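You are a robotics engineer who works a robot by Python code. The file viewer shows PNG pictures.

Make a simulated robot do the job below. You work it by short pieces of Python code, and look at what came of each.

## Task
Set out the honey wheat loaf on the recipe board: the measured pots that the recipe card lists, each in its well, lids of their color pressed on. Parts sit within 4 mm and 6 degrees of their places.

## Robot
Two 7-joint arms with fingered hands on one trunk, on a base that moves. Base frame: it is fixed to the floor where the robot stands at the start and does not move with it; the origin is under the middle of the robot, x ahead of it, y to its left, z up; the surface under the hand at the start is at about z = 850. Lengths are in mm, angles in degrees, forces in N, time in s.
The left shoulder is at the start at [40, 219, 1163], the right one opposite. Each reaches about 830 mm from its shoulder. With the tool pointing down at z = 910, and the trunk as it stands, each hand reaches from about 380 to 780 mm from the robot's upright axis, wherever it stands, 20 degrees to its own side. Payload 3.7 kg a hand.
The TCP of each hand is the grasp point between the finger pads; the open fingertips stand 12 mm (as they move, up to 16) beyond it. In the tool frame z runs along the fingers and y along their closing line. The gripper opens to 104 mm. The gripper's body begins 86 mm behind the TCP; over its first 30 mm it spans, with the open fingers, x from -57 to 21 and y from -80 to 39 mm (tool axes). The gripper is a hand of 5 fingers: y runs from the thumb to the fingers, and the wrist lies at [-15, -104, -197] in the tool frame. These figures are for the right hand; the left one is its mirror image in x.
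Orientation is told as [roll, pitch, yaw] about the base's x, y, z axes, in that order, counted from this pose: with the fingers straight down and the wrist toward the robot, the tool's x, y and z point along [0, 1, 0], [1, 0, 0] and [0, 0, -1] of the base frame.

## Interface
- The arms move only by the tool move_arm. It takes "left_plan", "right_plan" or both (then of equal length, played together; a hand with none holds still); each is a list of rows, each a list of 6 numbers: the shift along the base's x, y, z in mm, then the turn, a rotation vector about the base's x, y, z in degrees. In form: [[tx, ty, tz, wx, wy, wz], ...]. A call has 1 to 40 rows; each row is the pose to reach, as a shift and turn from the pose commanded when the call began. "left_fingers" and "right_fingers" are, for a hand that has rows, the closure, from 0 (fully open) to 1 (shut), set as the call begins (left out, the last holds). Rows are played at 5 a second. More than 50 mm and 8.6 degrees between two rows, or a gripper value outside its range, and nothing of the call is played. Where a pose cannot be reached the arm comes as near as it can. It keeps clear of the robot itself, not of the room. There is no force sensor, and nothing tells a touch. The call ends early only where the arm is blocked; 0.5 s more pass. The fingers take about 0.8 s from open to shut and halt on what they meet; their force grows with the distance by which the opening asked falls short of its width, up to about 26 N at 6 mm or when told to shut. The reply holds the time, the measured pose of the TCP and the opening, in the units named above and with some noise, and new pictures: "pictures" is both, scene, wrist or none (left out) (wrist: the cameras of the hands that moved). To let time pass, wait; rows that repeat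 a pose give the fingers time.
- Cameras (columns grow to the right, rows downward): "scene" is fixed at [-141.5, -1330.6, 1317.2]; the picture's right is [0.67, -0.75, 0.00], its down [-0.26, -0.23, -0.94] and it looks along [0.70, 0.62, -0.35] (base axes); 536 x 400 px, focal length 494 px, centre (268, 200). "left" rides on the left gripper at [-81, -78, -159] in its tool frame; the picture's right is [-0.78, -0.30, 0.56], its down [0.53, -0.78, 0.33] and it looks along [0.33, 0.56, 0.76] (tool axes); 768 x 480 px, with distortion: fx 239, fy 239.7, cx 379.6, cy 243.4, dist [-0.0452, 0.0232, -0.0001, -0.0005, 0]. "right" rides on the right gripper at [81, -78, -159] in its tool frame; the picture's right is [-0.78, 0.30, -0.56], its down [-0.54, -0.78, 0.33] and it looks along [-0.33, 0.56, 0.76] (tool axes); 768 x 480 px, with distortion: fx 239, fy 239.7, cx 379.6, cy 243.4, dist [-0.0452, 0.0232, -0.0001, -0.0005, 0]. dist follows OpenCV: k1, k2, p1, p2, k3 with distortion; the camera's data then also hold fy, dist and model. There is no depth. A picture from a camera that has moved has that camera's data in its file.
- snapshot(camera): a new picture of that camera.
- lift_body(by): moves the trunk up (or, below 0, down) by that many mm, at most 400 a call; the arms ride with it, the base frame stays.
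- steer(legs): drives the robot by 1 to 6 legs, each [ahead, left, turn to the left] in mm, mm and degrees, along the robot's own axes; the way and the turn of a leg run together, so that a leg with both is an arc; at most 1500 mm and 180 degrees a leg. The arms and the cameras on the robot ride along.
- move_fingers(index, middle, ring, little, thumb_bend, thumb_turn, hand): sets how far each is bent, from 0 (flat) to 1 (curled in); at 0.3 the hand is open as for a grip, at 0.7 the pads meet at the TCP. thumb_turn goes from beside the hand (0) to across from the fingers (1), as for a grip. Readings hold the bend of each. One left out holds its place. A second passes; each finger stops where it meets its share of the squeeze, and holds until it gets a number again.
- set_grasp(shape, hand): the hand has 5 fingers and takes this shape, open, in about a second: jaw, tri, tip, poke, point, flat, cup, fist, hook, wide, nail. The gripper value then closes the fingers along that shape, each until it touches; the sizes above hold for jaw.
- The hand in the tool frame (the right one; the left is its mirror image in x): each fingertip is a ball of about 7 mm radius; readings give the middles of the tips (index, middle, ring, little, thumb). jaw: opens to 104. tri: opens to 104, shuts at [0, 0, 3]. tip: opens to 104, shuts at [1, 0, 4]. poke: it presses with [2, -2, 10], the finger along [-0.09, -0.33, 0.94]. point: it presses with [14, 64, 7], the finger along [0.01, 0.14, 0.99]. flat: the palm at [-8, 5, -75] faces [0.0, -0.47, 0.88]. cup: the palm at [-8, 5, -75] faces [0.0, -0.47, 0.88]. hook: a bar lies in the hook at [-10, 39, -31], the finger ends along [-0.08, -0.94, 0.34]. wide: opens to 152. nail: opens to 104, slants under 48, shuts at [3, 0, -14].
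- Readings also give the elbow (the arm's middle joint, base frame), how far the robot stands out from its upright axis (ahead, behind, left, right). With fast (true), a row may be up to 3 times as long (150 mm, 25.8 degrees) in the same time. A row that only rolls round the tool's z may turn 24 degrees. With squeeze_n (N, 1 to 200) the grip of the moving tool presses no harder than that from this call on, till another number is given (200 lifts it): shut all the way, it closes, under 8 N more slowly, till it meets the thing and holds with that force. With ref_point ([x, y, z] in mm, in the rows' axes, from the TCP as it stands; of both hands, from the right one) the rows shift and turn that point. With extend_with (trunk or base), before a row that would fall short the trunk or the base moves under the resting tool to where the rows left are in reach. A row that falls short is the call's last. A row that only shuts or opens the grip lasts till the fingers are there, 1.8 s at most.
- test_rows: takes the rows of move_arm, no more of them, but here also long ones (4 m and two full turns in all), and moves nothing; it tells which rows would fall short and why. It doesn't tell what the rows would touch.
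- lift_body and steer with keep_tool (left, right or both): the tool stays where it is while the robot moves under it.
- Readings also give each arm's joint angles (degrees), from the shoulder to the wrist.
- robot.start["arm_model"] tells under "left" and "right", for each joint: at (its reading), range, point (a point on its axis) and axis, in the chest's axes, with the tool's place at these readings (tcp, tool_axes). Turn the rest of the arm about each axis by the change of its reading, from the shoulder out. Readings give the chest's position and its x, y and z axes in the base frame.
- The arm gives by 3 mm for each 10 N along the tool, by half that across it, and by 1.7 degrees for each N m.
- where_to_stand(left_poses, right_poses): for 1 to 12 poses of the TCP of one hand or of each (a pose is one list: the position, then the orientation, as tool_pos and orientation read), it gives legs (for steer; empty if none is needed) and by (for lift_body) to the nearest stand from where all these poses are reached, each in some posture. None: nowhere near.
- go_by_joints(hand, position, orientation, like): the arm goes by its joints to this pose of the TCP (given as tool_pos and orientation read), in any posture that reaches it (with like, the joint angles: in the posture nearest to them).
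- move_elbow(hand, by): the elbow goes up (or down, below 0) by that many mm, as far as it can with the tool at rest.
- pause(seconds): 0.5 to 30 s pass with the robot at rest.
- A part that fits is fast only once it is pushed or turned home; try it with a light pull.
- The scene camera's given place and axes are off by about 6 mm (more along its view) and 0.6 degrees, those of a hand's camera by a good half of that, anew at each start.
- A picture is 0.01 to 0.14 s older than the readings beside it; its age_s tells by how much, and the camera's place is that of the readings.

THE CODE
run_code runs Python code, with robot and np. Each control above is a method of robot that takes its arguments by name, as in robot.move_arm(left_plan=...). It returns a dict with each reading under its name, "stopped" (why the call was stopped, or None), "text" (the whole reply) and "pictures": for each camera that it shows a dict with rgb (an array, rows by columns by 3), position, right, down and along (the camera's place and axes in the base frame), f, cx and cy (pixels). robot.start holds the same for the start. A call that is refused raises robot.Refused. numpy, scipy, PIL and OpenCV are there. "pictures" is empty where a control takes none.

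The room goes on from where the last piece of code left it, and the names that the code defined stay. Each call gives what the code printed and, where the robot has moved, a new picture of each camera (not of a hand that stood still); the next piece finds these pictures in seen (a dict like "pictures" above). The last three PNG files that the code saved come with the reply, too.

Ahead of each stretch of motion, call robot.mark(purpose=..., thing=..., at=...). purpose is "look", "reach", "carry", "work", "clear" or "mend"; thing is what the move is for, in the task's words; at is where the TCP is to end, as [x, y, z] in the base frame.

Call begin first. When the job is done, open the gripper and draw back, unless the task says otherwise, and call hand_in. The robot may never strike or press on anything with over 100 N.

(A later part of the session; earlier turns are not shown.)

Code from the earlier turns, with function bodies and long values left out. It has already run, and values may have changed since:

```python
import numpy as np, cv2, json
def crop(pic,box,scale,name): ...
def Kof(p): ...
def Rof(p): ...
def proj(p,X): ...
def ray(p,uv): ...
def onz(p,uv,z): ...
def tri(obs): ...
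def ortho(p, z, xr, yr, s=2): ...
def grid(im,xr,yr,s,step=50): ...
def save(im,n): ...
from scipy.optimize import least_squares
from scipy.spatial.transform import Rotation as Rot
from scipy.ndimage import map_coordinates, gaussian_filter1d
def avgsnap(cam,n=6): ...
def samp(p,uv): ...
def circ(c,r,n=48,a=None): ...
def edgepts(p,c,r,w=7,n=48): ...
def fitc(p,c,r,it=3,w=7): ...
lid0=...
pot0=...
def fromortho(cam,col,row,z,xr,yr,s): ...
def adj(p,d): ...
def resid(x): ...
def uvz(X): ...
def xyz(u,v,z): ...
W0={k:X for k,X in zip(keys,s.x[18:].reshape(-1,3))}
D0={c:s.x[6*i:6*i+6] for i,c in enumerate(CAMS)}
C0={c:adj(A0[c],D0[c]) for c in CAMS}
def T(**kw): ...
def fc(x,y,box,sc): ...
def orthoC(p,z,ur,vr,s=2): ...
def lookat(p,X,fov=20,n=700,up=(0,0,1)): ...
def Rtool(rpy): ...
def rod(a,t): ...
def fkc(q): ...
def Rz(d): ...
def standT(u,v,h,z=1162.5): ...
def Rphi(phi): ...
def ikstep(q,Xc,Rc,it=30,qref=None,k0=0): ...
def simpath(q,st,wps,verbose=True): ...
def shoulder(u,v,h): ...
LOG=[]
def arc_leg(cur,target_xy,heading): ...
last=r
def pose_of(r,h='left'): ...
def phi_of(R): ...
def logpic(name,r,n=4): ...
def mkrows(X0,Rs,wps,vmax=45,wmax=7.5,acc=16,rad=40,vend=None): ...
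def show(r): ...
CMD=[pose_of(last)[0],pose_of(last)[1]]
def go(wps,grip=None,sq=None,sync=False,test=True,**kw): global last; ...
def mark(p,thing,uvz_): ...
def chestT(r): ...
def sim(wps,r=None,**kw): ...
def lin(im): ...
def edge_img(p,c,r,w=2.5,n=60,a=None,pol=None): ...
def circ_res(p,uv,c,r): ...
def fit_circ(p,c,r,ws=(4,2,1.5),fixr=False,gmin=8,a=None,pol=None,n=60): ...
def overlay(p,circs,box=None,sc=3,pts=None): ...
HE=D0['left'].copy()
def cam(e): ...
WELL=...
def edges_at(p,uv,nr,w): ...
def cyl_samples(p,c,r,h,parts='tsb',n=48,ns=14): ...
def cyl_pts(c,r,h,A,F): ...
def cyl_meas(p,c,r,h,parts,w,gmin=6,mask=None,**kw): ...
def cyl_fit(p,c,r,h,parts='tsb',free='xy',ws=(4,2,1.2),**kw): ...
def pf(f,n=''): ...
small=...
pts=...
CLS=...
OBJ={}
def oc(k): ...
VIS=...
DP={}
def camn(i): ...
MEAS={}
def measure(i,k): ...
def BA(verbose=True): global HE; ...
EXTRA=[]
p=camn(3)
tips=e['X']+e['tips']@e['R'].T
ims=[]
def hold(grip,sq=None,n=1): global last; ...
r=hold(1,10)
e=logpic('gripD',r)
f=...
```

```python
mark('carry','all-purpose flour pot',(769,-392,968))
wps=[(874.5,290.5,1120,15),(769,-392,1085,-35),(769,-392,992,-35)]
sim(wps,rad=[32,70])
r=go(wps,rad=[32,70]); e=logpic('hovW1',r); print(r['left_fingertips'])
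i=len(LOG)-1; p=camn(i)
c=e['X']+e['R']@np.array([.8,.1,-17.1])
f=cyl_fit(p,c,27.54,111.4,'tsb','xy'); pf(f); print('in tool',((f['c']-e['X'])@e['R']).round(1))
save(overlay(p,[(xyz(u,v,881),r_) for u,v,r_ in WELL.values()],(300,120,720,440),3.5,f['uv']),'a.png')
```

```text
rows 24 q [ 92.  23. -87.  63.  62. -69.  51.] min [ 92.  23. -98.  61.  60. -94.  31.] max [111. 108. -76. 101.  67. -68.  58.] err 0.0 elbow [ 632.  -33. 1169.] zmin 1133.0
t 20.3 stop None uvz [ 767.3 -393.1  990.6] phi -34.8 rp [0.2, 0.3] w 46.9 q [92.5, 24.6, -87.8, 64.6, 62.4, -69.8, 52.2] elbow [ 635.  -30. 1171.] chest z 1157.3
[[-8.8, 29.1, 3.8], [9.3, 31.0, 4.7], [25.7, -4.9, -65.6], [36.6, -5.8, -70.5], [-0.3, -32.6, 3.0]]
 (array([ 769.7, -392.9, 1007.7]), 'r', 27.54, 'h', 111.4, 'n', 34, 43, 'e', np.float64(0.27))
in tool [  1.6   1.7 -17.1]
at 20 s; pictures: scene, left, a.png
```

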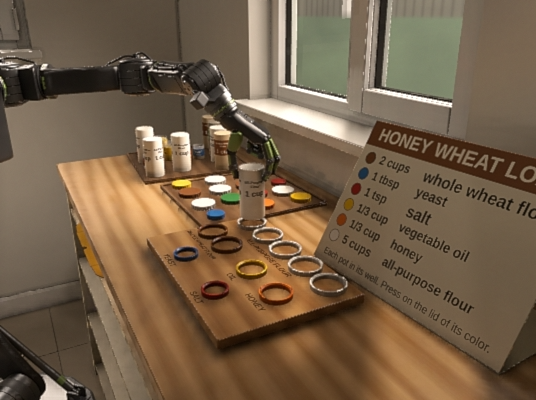

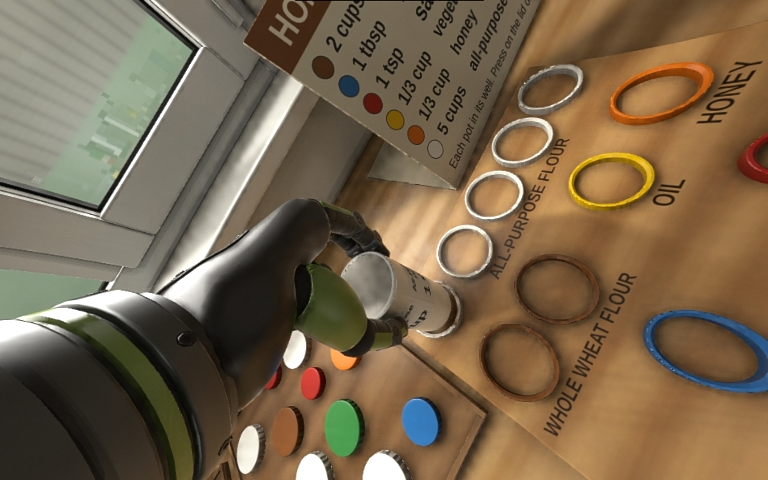

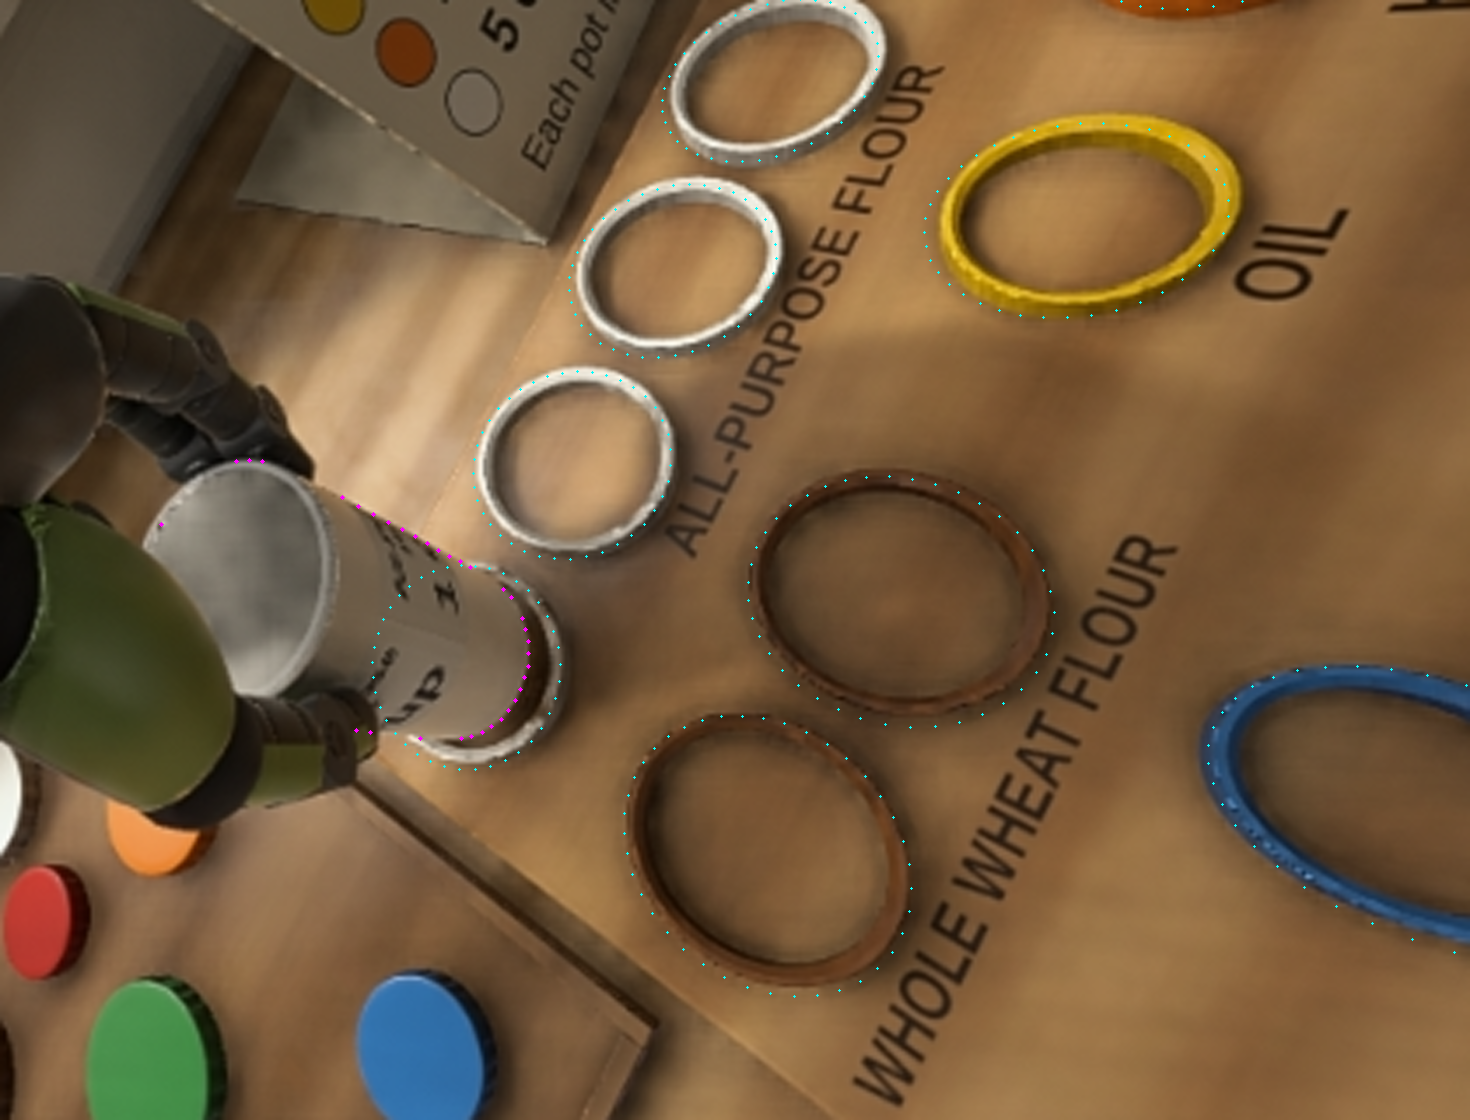

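```python
CLS.update({'wellL':dict(z=880,r=32,h=7),'wellM':dict(z=880,r=28.5,h=7),'wellS':dict(z=880,r=24,h=7)})
for k,(u,v,r_) in WELL.items(): OBJ['well'+k]=dict(xy=xyz(u,v,0)[:2],cls={33:'wellL',30:'wellM',25:'wellS'}[r_])
def precise_well(i,k,ws=(5,2.5,1.5)):
    c,r_,h=oc('well'+k); return cyl_fit(camn(i),c,r_,h,'tb','xyr',ws=ws)
p=camn(6)
ims=[lookat(p,oc('well'+k)[0],fov,500)['rgb'] for k,fov in [('W1',20),('W2',18),('oil',16)]]
ims2=[lookat(p,oc('well'+k)[0],fov,500)['rgb'] for k,fov in [('W4',14),('yeast',14)]]+[lookat(C0['scene'],xyz(769,-392,950),11,500)['rgb']]
save(np.vstack([np.hstack(ims),np.hstack(ims2)]),'a.png')
for k in ['lidBL','lidG','lidR1','lidB2']:
    f=cyl_fit(p,*oc(k),'T','xy'); print(k,(uvz(f['c'])-uvz(oc(k)[0])).round(1),f['n'])
```

```text
lidBL [ 0.5 -1.6  0. ] 48
lidG [ 0.4 -1.9  0. ] 48
lidR1 [ 0.1 -2.1  0. ] 48
lidB2 [ 0.3 -2.   0. ] 45
at 20 s; pictures: a.png
```

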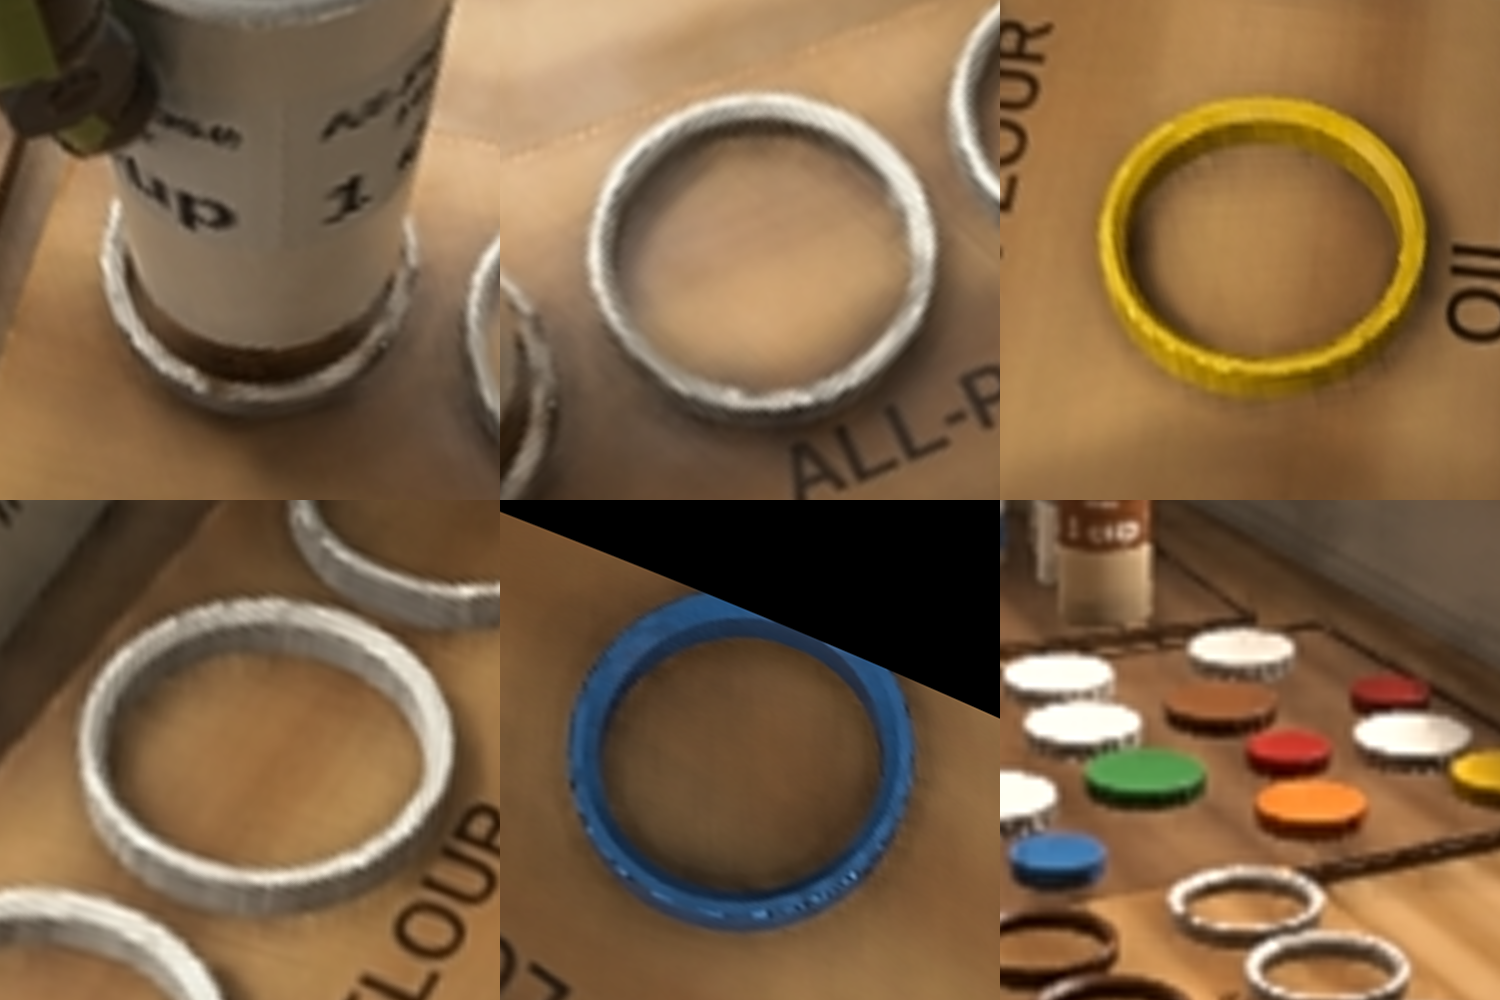

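```python
def parts_of(k):
    if k.startswith('lid'): return 'T'
    if k.startswith('wellW'): return 'T'
    if k.startswith('well'): return 'tb'
    return 'tsb'
def measure(i,k,ws=(3,1.5),mask=None):
    p=camn(i); c,r_,h=oc(k); parts=parts_of(k)
    f=cyl_fit(p,c,r_,h,parts,'xy',ws=ws,mask=mask)
    if f is None: return
    MEAS[(i,k)]=cyl_meas(p,f['c'],r_,h,parts,1.2,mask=mask); return f
CLS['wellW']=dict(z=880,r=32,h=7)
for k in ['W1','W2','W3','W4','W5']: OBJ['well'+k]['cls']='wellW'
for k in ['W2','W3','W4','W5','Br1','Br2','oil','honey','yeast']:
    c,r_,h=oc('well'+k); f=cyl_fit(camn(6),c,r_,h,parts_of('well'+k),'xyr',ws=(6,4,2.5,1.5)); pf(f,k); OBJ['well'+k]['xy']=f['c'][:2]
VIS[6]=['well'+k for k in ['W2','W3','W4','W5','Br1','Br2','oil','honey','yeast']]+['lidBL','lidG','lidR1','lidB2','lidW1','lidW3']
VIS[1]=['lidY1','lidB1']+['well'+k for k in ['W3','W4','W5','oil','honey','yeast','salt']]
VIS[4]=['potD','potE','potG','potF']
for it in range(2):
    for i,ks in VIS.items():
        for k in ks: measure(i,k)
    BA(it==1)
for k in OBJ:
    if k.startswith('well'): print(k,uvz(oc(k)[0]).round(1))
save(overlay(camn(6),[oc(k)[:2] for k in VIS[6]+['wellW1']],(380,50,768,440),3.5),'a.png')
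```

```text
W2 (array([ 765.9, -467.9,  880. ]), 'r', np.float64(30.07), 'h', 7, 'n', 33, 40, 'e', np.float64(0.22))
W3 (array([ 765.8, -546.9,  880. ]), 'r', np.float64(31.6), 'h', 7, 'n', 32, 42, 'e', np.float64(0.27))
W4 (array([ 765.6, -622.7,  880. ]), 'r', np.float64(32.8), 'h', 7, 'n', 46, 46, 'e', np.float64(0.09))
W5 (array([ 765.7, -700.3,  880. ]), 'r', np.float64(31.39), 'h', 7, 'n', 30, 40, 'e', np.float64(0.22))
Br1 (array([ 673.7, -391.6,  880. ]), 'r', np.float64(31.47), 'h', 7, 'n', 31, 40, 'e', np.float64(0.2))
Br2 (array([ 672.5, -468.1,  880. ]), 'r', np.float64(31.45), 'h', 7, 'n', 27, 40, 'e', np.float64(0.27))
oil (array([ 671. , -583.8,  880. ]), 'r', np.float64(24.82), 'h', 7, 'n', 35, 43, 'e', np.float64(0.09))
honey (array([ 670.1, -676.4,  880. ]), 'r', np.float64(27.13), 'h', 7, 'n', 26, 38, 'e', np.float64(0.3))
yeast (array([ 586.9, -466.1,  880. ]), 'r', np.float64(24.06), 'h', 7, 'n', 30, 34, 'e', np.float64(0.18))
HE [ 1.5  -0.05 -2.26  0.43  0.05 -0.13] sd [1.74 1.25 2.26 0.06 0.05 0.07]
0 start [ 0.01  0.06 -0.13  0.06  0.01  0.01]
1 stand1 [-0.07  0.05  0.23 -0.03  0.01  0.05]
2 way1 [ 0.26 -0.43 -0.11  0.07  0.04 -0.04]
3 hovD [-0.13  0.1   0.53 -0.02 -0.06 -0.01]
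4 preD [ 0.02  0.13 -0.1  -0.02  0.02  0.01]
6 hovW1 [-0.08  0.09 -0.44 -0.04 -0.02 -0.03]
lidL {'z': 870.44, 'r': 29.64, 'h': -0.0}
lidM {'z': 870.62, 'r': 26.11, 'h': 0.0}
lidS {'z': 870.42, 'r': 21.02, 'h': -0.0}
potL {'z': 972.68, 'r': 27.55, 'h': 111.89}
wellL {'z': 880.02, 'r': 31.76, 'h': 8.41}
wellM {'z': 877.32, 'r': 29.33, 'h': 4.95}
wellS {'z': 879.78, 'r': 24.07, 'h': 6.98}
wellW {'z': 881.2, 'r': 31.52, 'h': 7.0}
wellW1 [ 769.  -391.   881.2]
wellW2 [ 766.4 -468.8  881.2]
wellW3 [ 765.3 -545.7  881.2]
wellW4 [ 764.9 -622.7  881.2]
wellW5 [ 764.1 -699.1  881.2]
wellBr1 [ 673.6 -390.6  880. ]
wellBr2 [ 672.2 -468.3  880. ]
welloil [ 671.4 -585.9  877.3]
wellhoney [ 669.4 -678.8  877.3]
wellyeast [ 586.5 -465.5  879.8]
wellsalt [ 584.3 -618.7  879.8]
at 20 s; pictures: a.png
```

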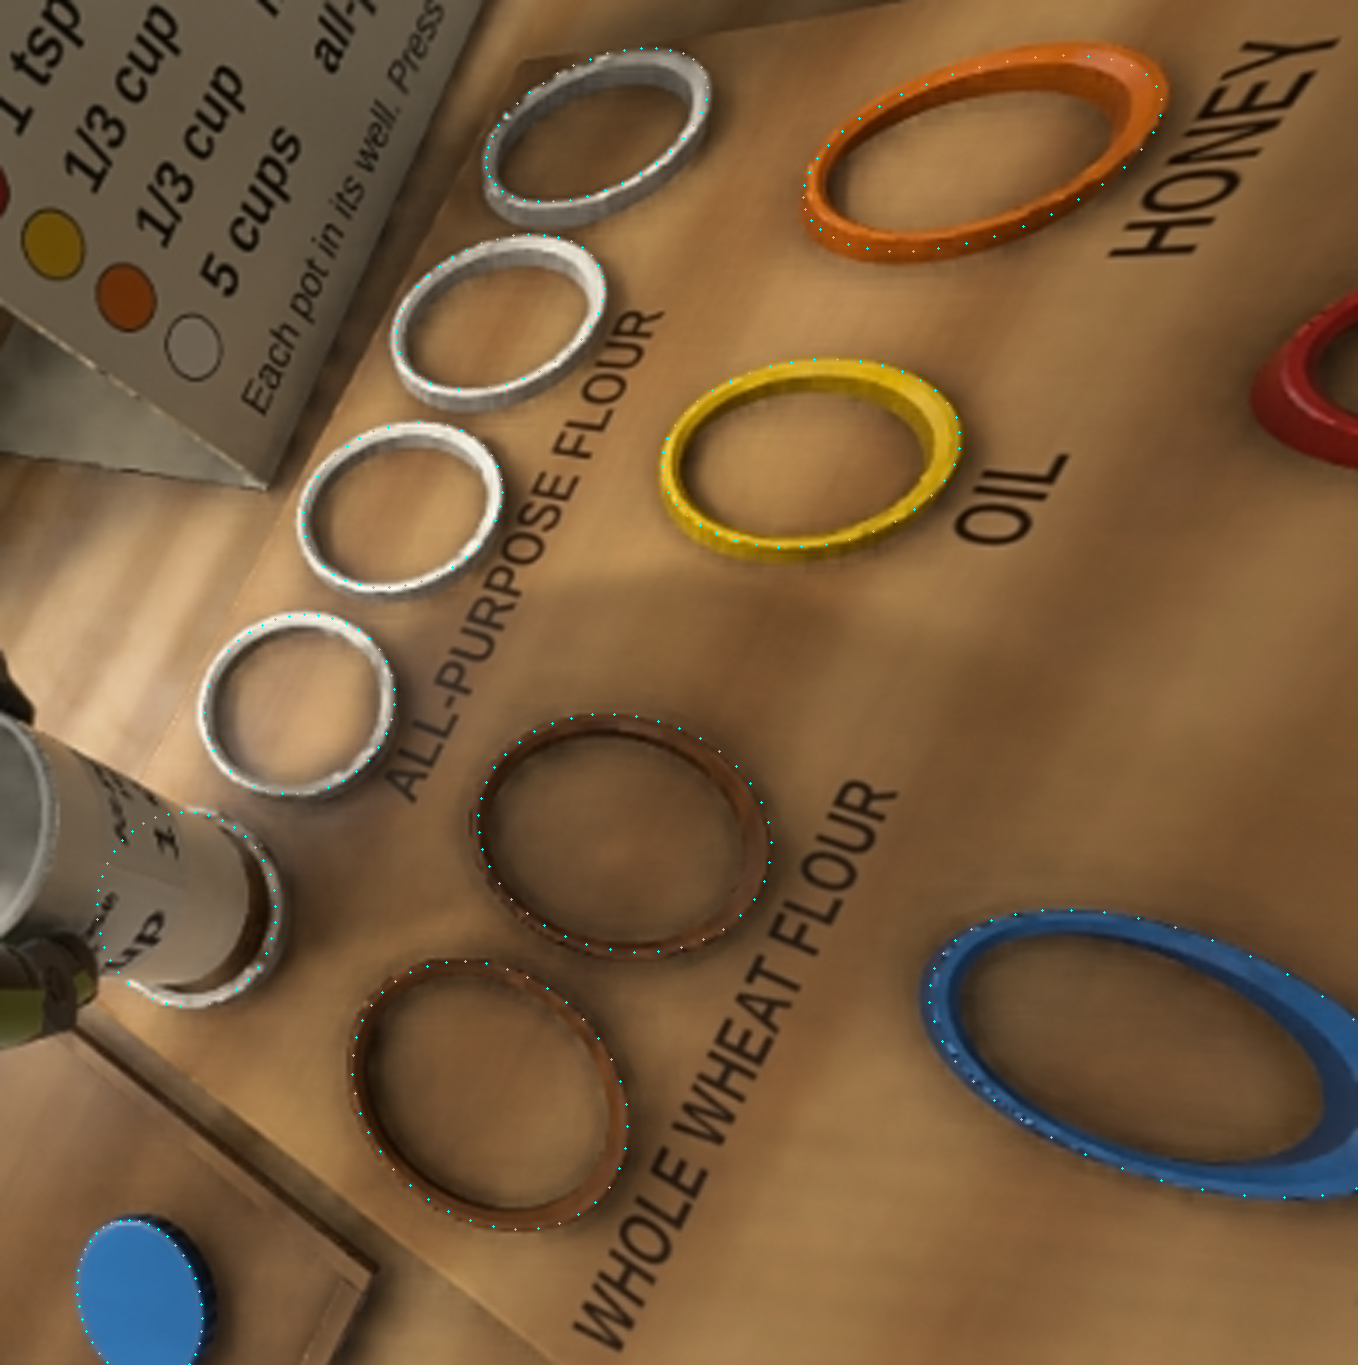

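```python
def toolcam(i):
    e=LOG[i]; p=dict(adj(e['p'],HE)); 
    # nominal mount in tool frame is constant: use the mean of the logged ones
    pos=np.mean([(adj(l['p'],HE)['position']-l['X'])@l['R'] for l in LOG],0); Rm=np.mean([Rof(adj(l['p'],HE))@l['R'] for l in LOG],0)
    p['position']=pos; p['right'],p['down'],p['along']=Rm; return p
print([((l['p']['position']-l['X'])@l['R']).round(1) for l in LOG])
def tilt_pts(x,r,h,A,F):
    # tool frame (z down): top centre x[:3], foot offset x[3:5]
    ax=np.array([x[3],x[4],np.sqrt(h*h-x[3]**2-x[4]**2)]); n=ax/h; e1=np.cross([0,1,0],n); e1/=np.linalg.norm(e1); e2=np.cross(n,e1)
    return x[:3]+np.outer(F,ax)+r*(np.outer(np.cos(A),e1)+np.outer(np.sin(A),e2))
def held_fit(i,c0,r,h,parts='Tsb',ws=(3,2,1.2),zs=.7,foot=(0,0),gmin=5):
    p=toolcam(i); x=np.r_[c0,foot].astype(float)
    for w in ws:
        d=p['position'][:2]-x[:2]; a0=np.arctan2(d[1],d[0]); al=np.arccos(r/np.linalg.norm(d))
        a=np.linspace(0,2*np.pi,72,endpoint=False); da=abs((a-a0+np.pi)%(2*np.pi)-np.pi); A=[];F=[];K=[]
        if 'T' in parts: A+=list(a);F+=[0]*72;K+=[0]*72
        if 't' in parts: m=da>al; A+=list(a[m]);F+=[0]*m.sum();K+=[0]*m.sum()
        if 'b' in parts: m=da<al; A+=list(a[m]);F+=[1]*m.sum();K+=[0]*m.sum()
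        if 's' in parts:
            for sg in(-1,1): A+=[a0+sg*al]*18; F+=list(np.linspace(.04,.96,18)); K+=[1]*18
        A=np.array(A);F=np.array(F,float);K=np.array(K)
        uv=proj(p,tilt_pts(x,r,h,A,F)); t=proj(p,tilt_pts(x,r,h,A+.01*(1-K),F+.01*K))-uv; t/=np.linalg.norm(t,axis=1)[:,None]
        nr=np.stack([t[:,1],-t[:,0]],1); m,g,ok=edges_at(p,uv,nr,w); ok&=(g>gmin)&~thumbmask(i,uv)
        A,F,m,nr=A[ok],F[ok],m[ok],nr[ok]
        f=lambda x:np.r_[((proj(p,tilt_pts(x,r,h,A,F))-m)*nr).sum(1),(x[2]-c0[2])/zs*.3,(x[3:]-foot)/10*.3]
        s=least_squares(f,x,loss='cauchy',f_scale=.35); x=s.x
    good=abs(s.fun[:len(m)])<.6
    return dict(x=x,top=x[:3],foot=x[:3]+[x[3],x[4],h],uv=m[good],n=int(good.sum()),N=len(m),p=p)
def thumbmask(i,uv):
    p=toolcam(i); tip=LOG[i]['tips'][4]; m=np.zeros(len(uv),bool)
    for P,rad in [(tip+[0,0,2],9.5),(tip+[0,-4,-14],11.5),(tip+[0,-8,-28],11.5),((tip+[0,-8,-28])*.66+np.array([0,-48,-95])*.34,16),((tip+[0,-8,-28])*.33+np.array([0,-48,-95])*.67,18)]:
        m|=np.linalg.norm(uv-proj(p,P)[0],axis=1)<rad*239/np.linalg.norm(P-p['position'])*1.05
    return m
ims=[]
for i in (5,6):
    f=held_fit(i,[.8,.1,-17],27.55,111.9); print(f['top'].round(1),f['foot'].round(1),f['n'],f['N'])
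    ims.append(overlay(f['p'],[],(325,235,475,355),5,f['uv']))
save(np.hstack(ims),'a.png')
print('foot',uvz(LOG[6]['X']+LOG[6]['R']@f['foot']).round(1))
```

```text
[array([ -80.6,  -76.7, -158.6]), array([ -81.3,  -76.9, -159.1]), array([ -81.3,  -76.7, -159. ]), array([ -83.3,  -79.8, -158.6]), array([ -81.7,  -78.4, -157.9]), array([ -81.7,  -78.5, -157.8]), array([ -79.9,  -76.9, -159.5])]
[  1.   -0.5 -19.5] [ 1.3  0.4 92.4] 89 91
[  1.8  -0.6 -20.1] [-0.7  0.5 91.8] 68 82
foot [ 767.2 -393.4  898.7]
at 20 s; pictures: a.png
```

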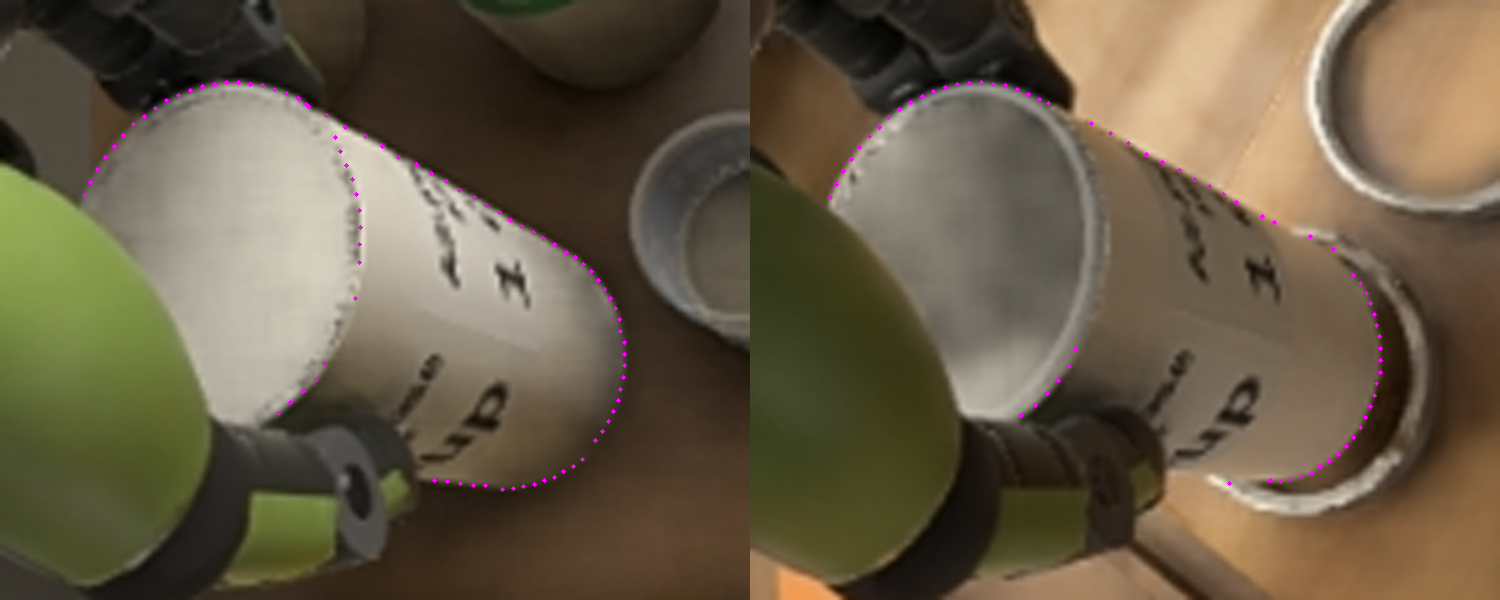

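```python
MP=np.array([-81.2,-77.8,-158.8]); _m=np.mean([Rof(l['p'])@l['R'] for l in LOG],0); u_,s_,vt_=np.linalg.svd(_m); MR=u_@vt_
def tool_from(p):
    R=Rof(p).T@MR; return p['position']-R@MP,R
for l in LOG:
    l['Xr'],l['Rr']=l['X'],l['R']; l['X'],l['R']=tool_from(l['p']); print(l['name'],uvz(l['X']).round(1),uvz(l['Xr']).round(1),np.degrees(Rot.from_matrix(l['R']@l['Rr'].T).as_rotvec()).round(2))
def logpic(name,r=None,n=4):
    r=r or last; p,_=avgsnap('left',n); X,R=tool_from(p); Xr,Rr=pose_of(r)
    LOG.append(dict(name=name,p=p,X=X,R=R,Xr=Xr,Rr=Rr,tips=np.array(r['left_fingertips']),w=r['left_width'],cmd=CMD[0].copy())); return len(LOG)-1
def toolcam(i):
    p=dict(LOG[i]['p']); p['position']=MP.copy(); p['right'],p['down'],p['along']=MR; return adj(p,HE)
def toworld(i,P):
    pc=toolcam(i); pw=camn(i); return pw['position']+((np.array(P)-pc['position'])@Rof(pc).T)@Rof(pw)
def totool(i,X):
    pc=toolcam(i); pw=camn(i); return pc['position']+((np.array(X)-pw['position'])@Rof(pw).T)@Rof(pc)
for i in (5,6):
    f=held_fit(i,[.8,.1,-18],27.55,111.9); print(f['top'].round(1),f['foot'].round(1),uvz(toworld(i,f['top'])).round(1),uvz(toworld(i,f['foot'])).round(1))
# ring fit on colour only (ring against wood)
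def ring_fit(i,k,ws=(4,2,1.5),free='xy',mask=None,inner=None):
    p=dict(camn(i)); im=p['rgb'].astype(float); ch=im/(im.sum(2,keepdims=True)+20)*500; p['rgb']=ch
    c,r_,h=oc(k); return cyl_fit(p,c,r_,h,'tb',free,ws=ws,gmin=3,mask=mask)
for c in ['wellW','wellL','wellM','wellS']: CLS[c].update(z=880.5,h=8)
pts=[]
for k in ['W2','W3','W4','W5','Br1','Br2','oil','honey','yeast']:
    f=ring_fit(6,'well'+k,free='xyr'); pf(f,k); pts+=list(f['uv'])
f=ring_fit(6,'wellW1',mask=lambda A,F,uv:F>.5); pf(f,'W1'); pts+=list(f['uv'])
save(overlay(camn(6),[],(380,50,768,440),3.5,pts),'a.png')
```

```text
start [ 355.3   64.9 1130.6] [ 354.3   63.9 1130.7] [ 0.02 -0.05 -0.01]
stand1 [ 382.5 -332.4 1131.8] [ 382.  -331.8 1131.6] [-0.05  0.04  0.14]
way1 [ 771.4    1.9 1065.8] [ 770.8    1.8 1065.7] [0.12 0.1  0.03]
hovD [ 875.   291.4 1005.3] [ 876.3  293.9 1005.5] [ 0.03 -0.01 -0.04]
preD [874.  289.3 954.5] [874.5 290.  955.4] [ 0.   -0.   -0.04]
gripD [873.9 289.3 954.9] [874.4 289.8 955.9] [ 0.04 -0.   -0.02]
hovW1 [ 768.7 -393.   991.2] [ 767.3 -393.1  990.6] [-0.1   0.06 -0.05]
[  1.3  -0.5 -19.5] [ 1.6  0.3 92.4] [873.1 290.4 974.4] [873.8 290.8 862.5]
[  2.   -0.7 -20.2] [-0.4  0.4 91.7] [ 769.  -390.8 1011.8] [ 768.3 -393.   899.9]
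W2 (array([ 768.9, -469.3,  880.5]), 'r', np.float64(32.24), 'h', 8, 'n', 38, 46, 'e', np.float64(0.34))
W3 (array([ 765.7, -548.2,  880.5]), 'r', np.float64(30.23), 'h', 8, 'n', 31, 40, 'e', np.float64(0.3))
W4 (array([ 765.6, -621.6,  880.5]), 'r', np.float64(33.12), 'h', 8, 'n', 42, 46, 'e', np.float64(0.13))
W5 (array([ 764.2, -697.8,  880.5]), 'r', np.float64(33.14), 'h', 8, 'n', 43, 48, 'e', np.float64(0.16))
Br1 (array([ 673.1, -391.5,  880.5]), 'r', np.float64(32.0), 'h', 8, 'n', 30, 44, 'e', np.float64(0.38))
Br2 (array([ 672.5, -468.5,  880.5]), 'r', np.float64(31.51), 'h', 8, 'n', 30, 43, 'e', np.float64(0.39))
oil (array([ 669.9, -585.3,  880.5]), 'r', np.float64(28.22), 'h', 8, 'n', 27, 41, 'e', np.float64(0.34))
honey (array([ 669.3, -679.1,  880.5]), 'r', np.float64(29.39), 'h', 8, 'n', 40, 44, 'e', np.float64(0.15))
yeast (array([ 586.2, -465.6,  880.5]), 'r', np.float64(24.17), 'h', 8, 'n', 37, 37, 'e', np.float64(0.12))
W1 (array([ 771.6, -388.6,  880.5]), 'r', np.float64(31.52), 'h', 8, 'n', 10, 16, 'e', np.float64(0.37))
at 20 s; pictures: a.png
```

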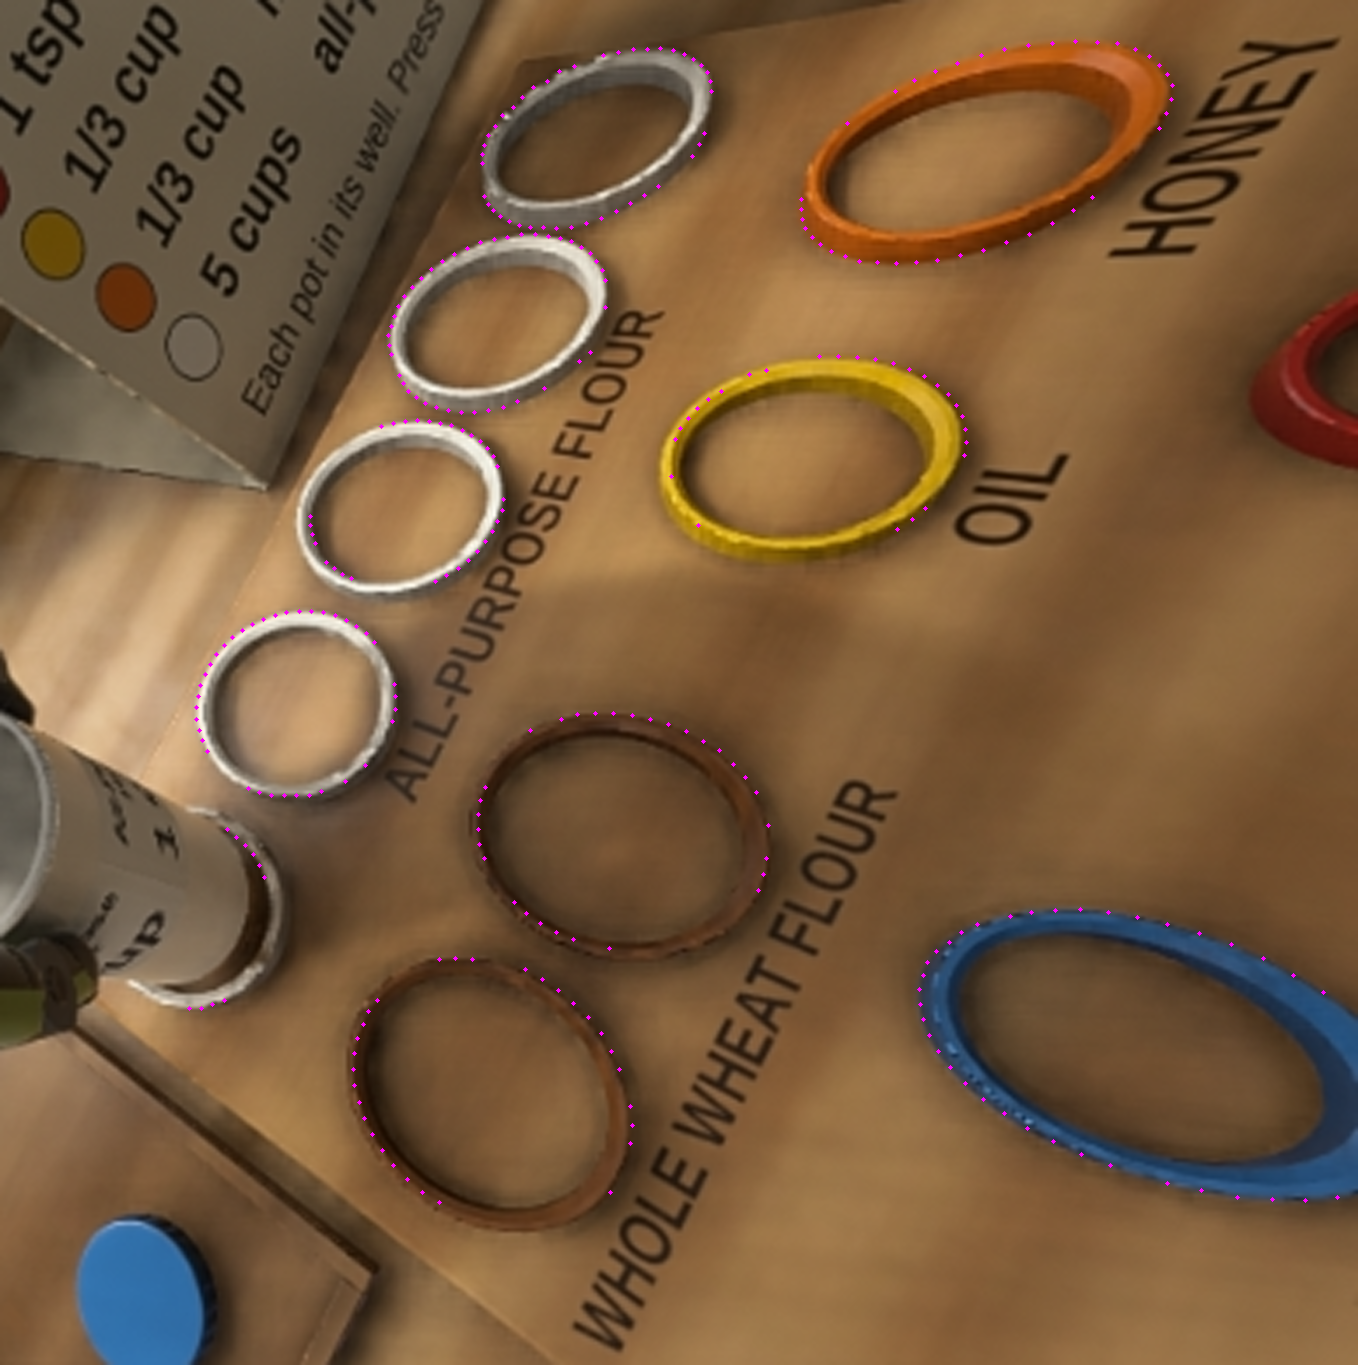

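```python
def cur(): return np.r_[uvz(CMD[0]),phi_of(CMD[1])]
c=cur(); d=np.array([-1.0,1.1,0,0])
r=go([c+d+[0,0,-8,0],c+d+[0,0,-23,0]],acc=6,vend=4,rad=3); i=logpic('setW1'); print(uvz(LOG[i]['X']).round(1),uvz(CMD[0]).round(1))
f=held_fit(i,[2,-.7,-19.5],27.55,111.9,parts='Ts'); print(f['top'].round(1),f['foot'].round(1),uvz(toworld(i,f['top'])).round(1),uvz(toworld(i,f['foot'])).round(1))
sc=avgsnap('scene',3)[0]
save(np.hstack([lookat(camn(i),xyz(767,-392,900),26,600)['rgb'],lookat(adj(sc,D0['scene']),xyz(767,-392,930),10,600)['rgb']]),'a.png')
```

```text
t 21.6 stop None uvz [ 765.7 -391.   969.7] phi -34.8 rp [0.1, 0.3] w 46.9 q [90.3, 25.0, -88.2, 65.5, 60.6, -68.1, 53.6] elbow [ 638.  -31. 1158.] chest z 1157.4
[ 767.8 -391.   970. ] [ 768.  -390.9  969. ]
[  1.1  -1.6 -21.7] [-1.4 -1.8 90.2] [ 767.2 -389.3  991.7] [ 765.4 -390.7  879.8]
at 22 s; pictures: scene, left, a.png
```

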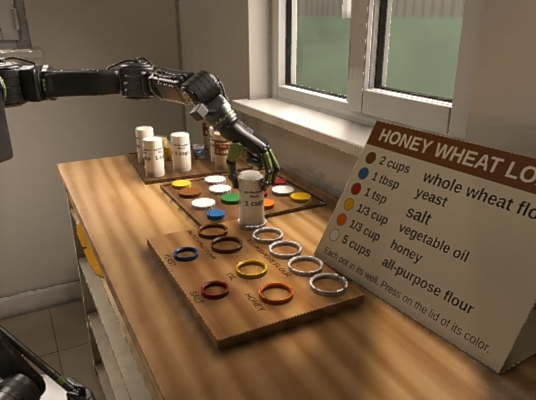

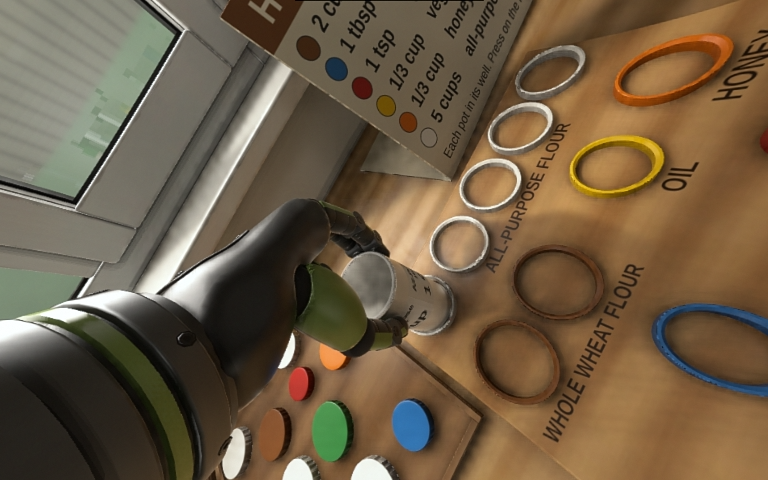

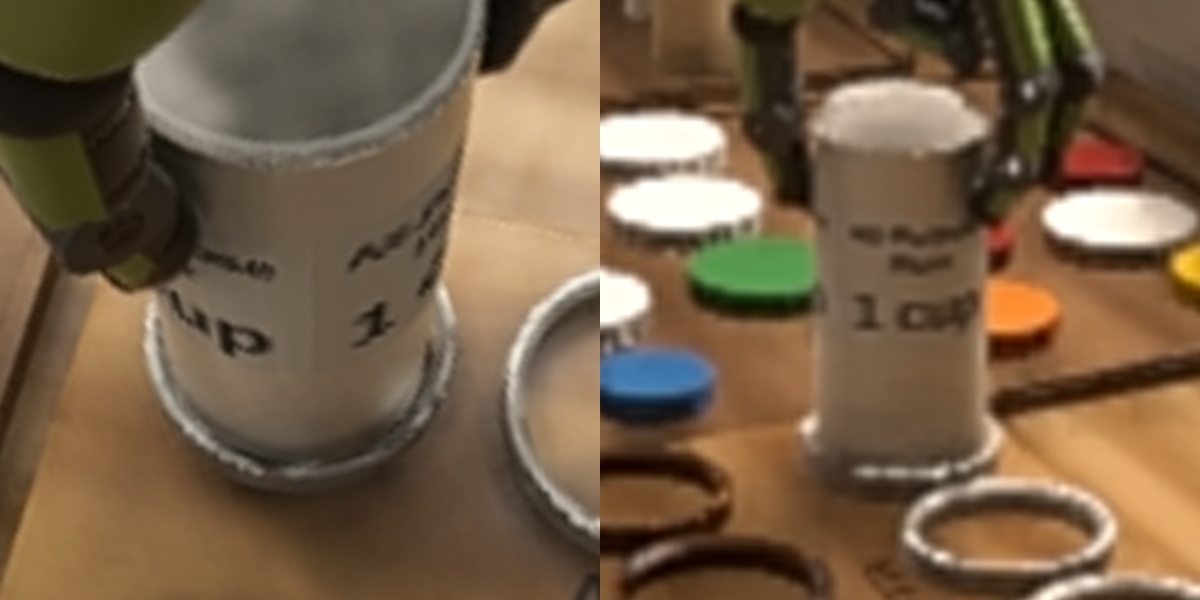

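```python
def go(wps,grip=None,sq=None,pre=0,test=True,**kw):
    global last
    rows,Q=mkrows(CMD[0],CMD[1],wps,**kw); rows=[[0,0,0,0,0,0]]*pre+rows
    if test:
        t=robot.test_rows(left_plan=rows)
        if 'every row is in reach' not in t['text']: print(t['text']); raise RuntimeError('not in reach')
    a=dict(left_plan=rows)
    if grip is not None: a['left_fingers']=float(grip)
    if sq is not None: a['squeeze_n']=sq
    r=robot.move_arm(**a); last=r
    CMD[0],CMD[1]=xyz(*Q[-1,:3]),Rphi(Q[-1,3]); show(r)
    if r['stopped']: print(r['text']); raise RuntimeError('stopped')
    return r
def clear(thing,z,grip):
    c=cur(); mark('clear',thing,(c[0],c[1],z)); return go([(c[0],c[1],z,c[3])],grip=grip,pre=1)
def here(i): return np.r_[uvz(LOG[i]['X']),phi_of(LOG[i]['R'])].round(1)
c=cur(); mark('clear','all-purpose flour pot',c)
hold(0.25); i=logpic('relW1')
f=cyl_fit(camn(i),xyz(767,-391.5,988.5),27.55,105,'Ts','xyz',mask=lambda A,F,uv:~thumbmask(i,uv)); pf(f,'placed')
mark('reach','all-purpose flour pot',(927.2,162,955))
wps=[(c[0],c[1],1040,c[3]),(927.2,162,1040,5),(927.2,162,955,5)]
sim(wps,rad=[40,40]); r=go(wps,rad=[40,40],vend=12); i=logpic('preE'); print(here(i))
f=cyl_fit(camn(i),*oc('potE'),'tsb','xy',mask=lambda A,F,uv:~thumbmask(i,uv)); pf(f); print('in tool',totool(i,f['c']).round(1))
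```

```text
t 22.9 stop None uvz [ 765.8 -390.8  969.6] phi -34.7 rp [0.1, 0.3] w 80.6 q [90.3, 25.0, -88.2, 65.5, 60.6, -68.1, 53.6] elbow [ 638.  -31. 1158.] chest z 1157.3
tips [[-8.7, 45.8, 4.5], [9.0, 47.0, 4.0], [25.2, -6.8, -55.5], [36.1, -6.8, -64.1], [0.0, -48.5, 2.2]]
placed (array([ 769.5, -391.3,  986.6]), 'r', 27.55, 'h', 105, 'n', 38, 48, 'e', np.float64(0.34))
rows 19 q [ 92.  91. -92.  82.  65. -61.  45.] min [ 91.  24. -92.  64.  61. -80.  40.] max [ 99.  91. -85.  94.  65. -61.  57.] err 0.0 elbow [ 566.  311. 1157.] zmin 1157.0
t 28.0 stop None uvz [925.7 161.7 954. ] phi 5.2 rp [0.1, 0.2] w 79.7 q [87.2, 91.1, -88.5, 81.7, 64.9, -60.9, 45.5] elbow [ 566.  311. 1160.] chest z 1158.1
[925.8 161.2 954.3   5.1]
 (array([927.5, 163.7, 972.7]), 'r', np.float64(27.55), 'h', np.float64(111.9), 'n', 49, 60, 'e', np.float64(0.17))
in tool [  2.4   1.9 -18.4]
at 28 s; pictures: scene, left
```

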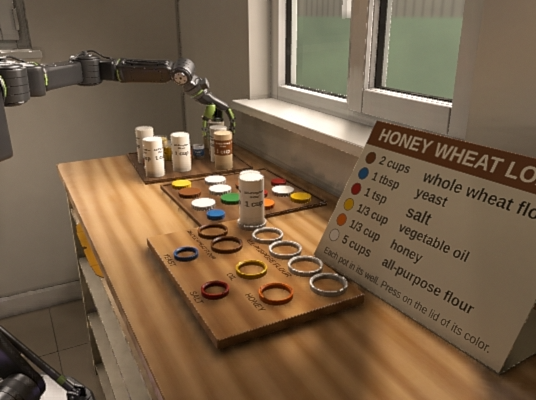

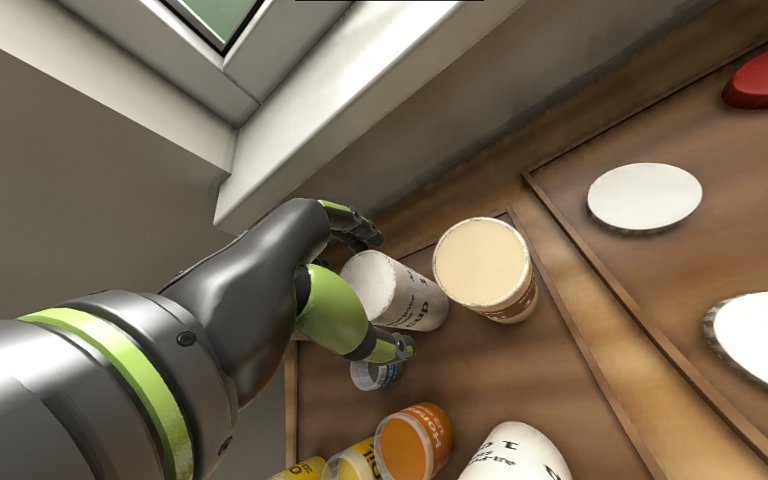

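```python
print(here(8))
def grasp(shift_tool,sq,dz=0):
    d=CMD[1]@np.r_[shift_tool[:2],0]; c=cur(); t=np.r_[uvz(CMD[0]+d)[:2],c[2]+dz,c[3]]
    if np.linalg.norm(d)<.7 and dz==0: return hold(1,sq)
    global last
    row=[float(a) for a in xyz(*t[:3])-CMD[0]]+[0,0,0]
    last=robot.move_arm(left_plan=[row,row],left_fingers=1.0,squeeze_n=sq); CMD[0]=xyz(*t[:3]); show(last); print('tips',last['left_fingertips']); return last
grasp(np.array([1.2,1.8]),10); ig=logpic('gripE')
f=held_fit(ig,[1,0,-18.5],27.55,111.9); print(f['top'].round(1),f['foot'].round(1),here(ig))
WELLS={'W1':(767.2,-391.7),'W2':(766.5,-468.5),'W3':(765.7,-545.3),'W4':(765,-622.1),'W5':(764.2,-698.8),'Br1':(673.4,-391),'Br2':(672.5,-468),'oil':(671,-583.5),'honey':(669.5,-679),'yeast':(586.3,-465.6),'salt':(584.4,-618.7)}
assert 44<last['left_width']<53
c=cur(); w=WELLS['W2']; mark('carry','all-purpose flour pot',(*w,969))
wps=[(c[0],c[1],1125,c[3]),(w[0]+10,w[1],1130,-42),(*w,992,-42)]
sim(wps,rad=[32,40]); r=go(wps,rad=[32,40]); i=logpic('hovW2')
f=held_fit(i,f['top'],27.55,111.9); print(f['top'].round(1),f['foot'].round(1),f['n'],f['N'],'world',uvz(toworld(i,f['top'])).round(1),uvz(toworld(i,f['foot'])).round(1),here(i))
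save(overlay(camn(i),[(xyz(*WELLS[k],880.5),32) for k in ['W1','W2','W3','W4','W5','Br1','Br2']],(300,130,620,430),4,f['uv']),'a.png')
```

```text
[ 768.  -390.8  970.   -34.9]
t 28.8 stop None uvz [926.3 163.7 954.6] phi 5.2 rp [0.1, 0.2] w 63.1 q [87.2, 90.9, -88.4, 81.1, 65.2, -60.8, 44.9] elbow [ 563.  309. 1158.] chest z 1158.1
tips [[-8.7, 38.2, 4.6], [9.1, 37.2, 4.9], [24.9, -7.5, -55.2], [36.1, -7.7, -62.2], [0.1, -39.3, 2.8]]
[  0.9  -0.9 -18.8] [ 1.2 -0.3 93.1] [926.4 161.8 954.1   5.3]
Traceback (most recent call last):
  File "code24", line 12, in <module>
    assert 44<last['left_width']<53
           ^^^^^^^^^^^^^^^^^^^^^^^^
AssertionError
at 29 s; pictures: scene, left
```

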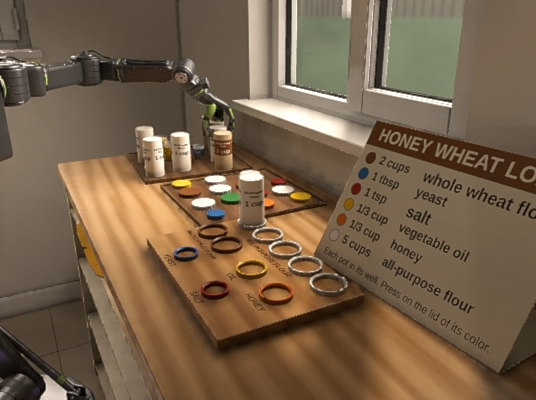

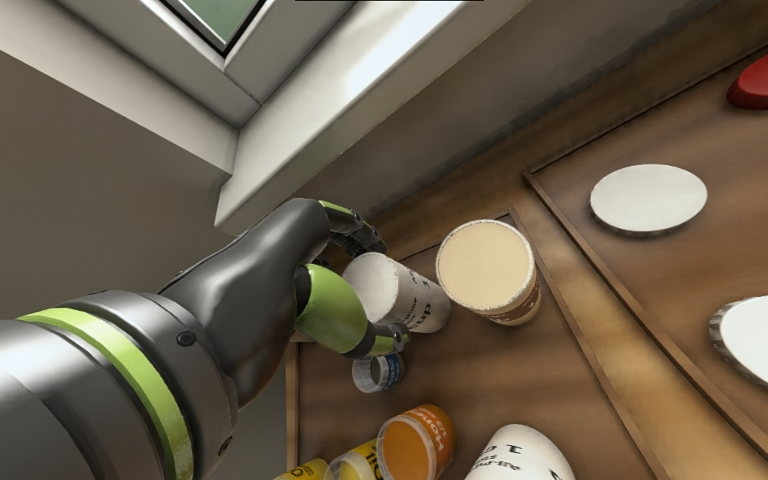

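```python
def grasp(shift_tool,sq,dz=0):
    global last
    d=CMD[1]@np.r_[shift_tool[:2],0]; c=cur(); t=np.r_[uvz(CMD[0]+d)[:2],c[2]+dz,c[3]]
    if np.linalg.norm(d)<1.0 and dz==0: return hold(1,sq)
    row=[float(a) for a in xyz(*t[:3])-CMD[0]]+[0,0,0]
    last=robot.move_arm(left_plan=[row]*5,left_fingers=1.0,squeeze_n=sq); CMD[0]=xyz(*t[:3]); show(last); print('tips',last['left_fingertips']); return last
c=cur(); w=WELLS['W2']; mark('carry','all-purpose flour pot',(*w,969))
wps=[(c[0],c[1],1125,c[3]),(w[0]+10,w[1],1130,-42),(*w,992,-42)]
sim(wps,rad=[32,40]); r=go(wps,rad=[32,40],grip=1,sq=10,pre=1); i=logpic('hovW2')
f=held_fit(i,f['top'],27.55,111.9); print(f['top'].round(1),f['foot'].round(1),f['n'],f['N'],'world',uvz(toworld(i,f['top'])).round(1),uvz(toworld(i,f['foot'])).round(1),here(i))
save(overlay(camn(i),[(xyz(*WELLS[k],880.5),32) for k in ['W1','W2','W3','W4','W5','Br1','Br2']],(300,130,620,480),4,f['uv']),'a.png')
```

```text
rows 24 q [ 93.  -8. -79.   6.  70. -59.  17.] min [ 89.  -8. -87.   6.  62. -91.  15.] max [104.  91. -73.  84.  70. -59.  46.] err 9.5 elbow [ 528. -167. 1176.] zmin 1158.0
left hand would fall short: row 21 (row 21: joint 4 at its end (1 is at the shoulder); short by 6.0 mm and 0.0 degrees; another posture of the arm reaches the last pose; with extend_with the robot looks for a place from which the rows are in reach)
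left fingertips at the last pose, as now bent (base frame): [[569.0, -734.0, 988.0], [584.0, -723.0, 987.0], [580.0, -682.0, 1047.0], [589.0, -676.0, 1054.0], [544.0, -669.0, 989.0]]
Traceback (most recent call last):
  File "code25", line 10, in <module>
    sim(wps,rad=[32,40]); r=go(wps,rad=[32,40],grip=1,sq=10,pre=1); i=logpic('hovW2')
                            ~~^^^^^^^^^^^^^^^^^^^^^^^^^^^^^^^^^^^^
  File "code23", line 7, in go
    if 'every row is in reach' not in t['text']: print(t['text']); raise RuntimeError('not in reach')
                                                                   ^^^^^^^^^^^^^^^^^^^^^^^^^^^^^^^^^^
RuntimeError: not in reach
at 29 s; pictures: scene
```

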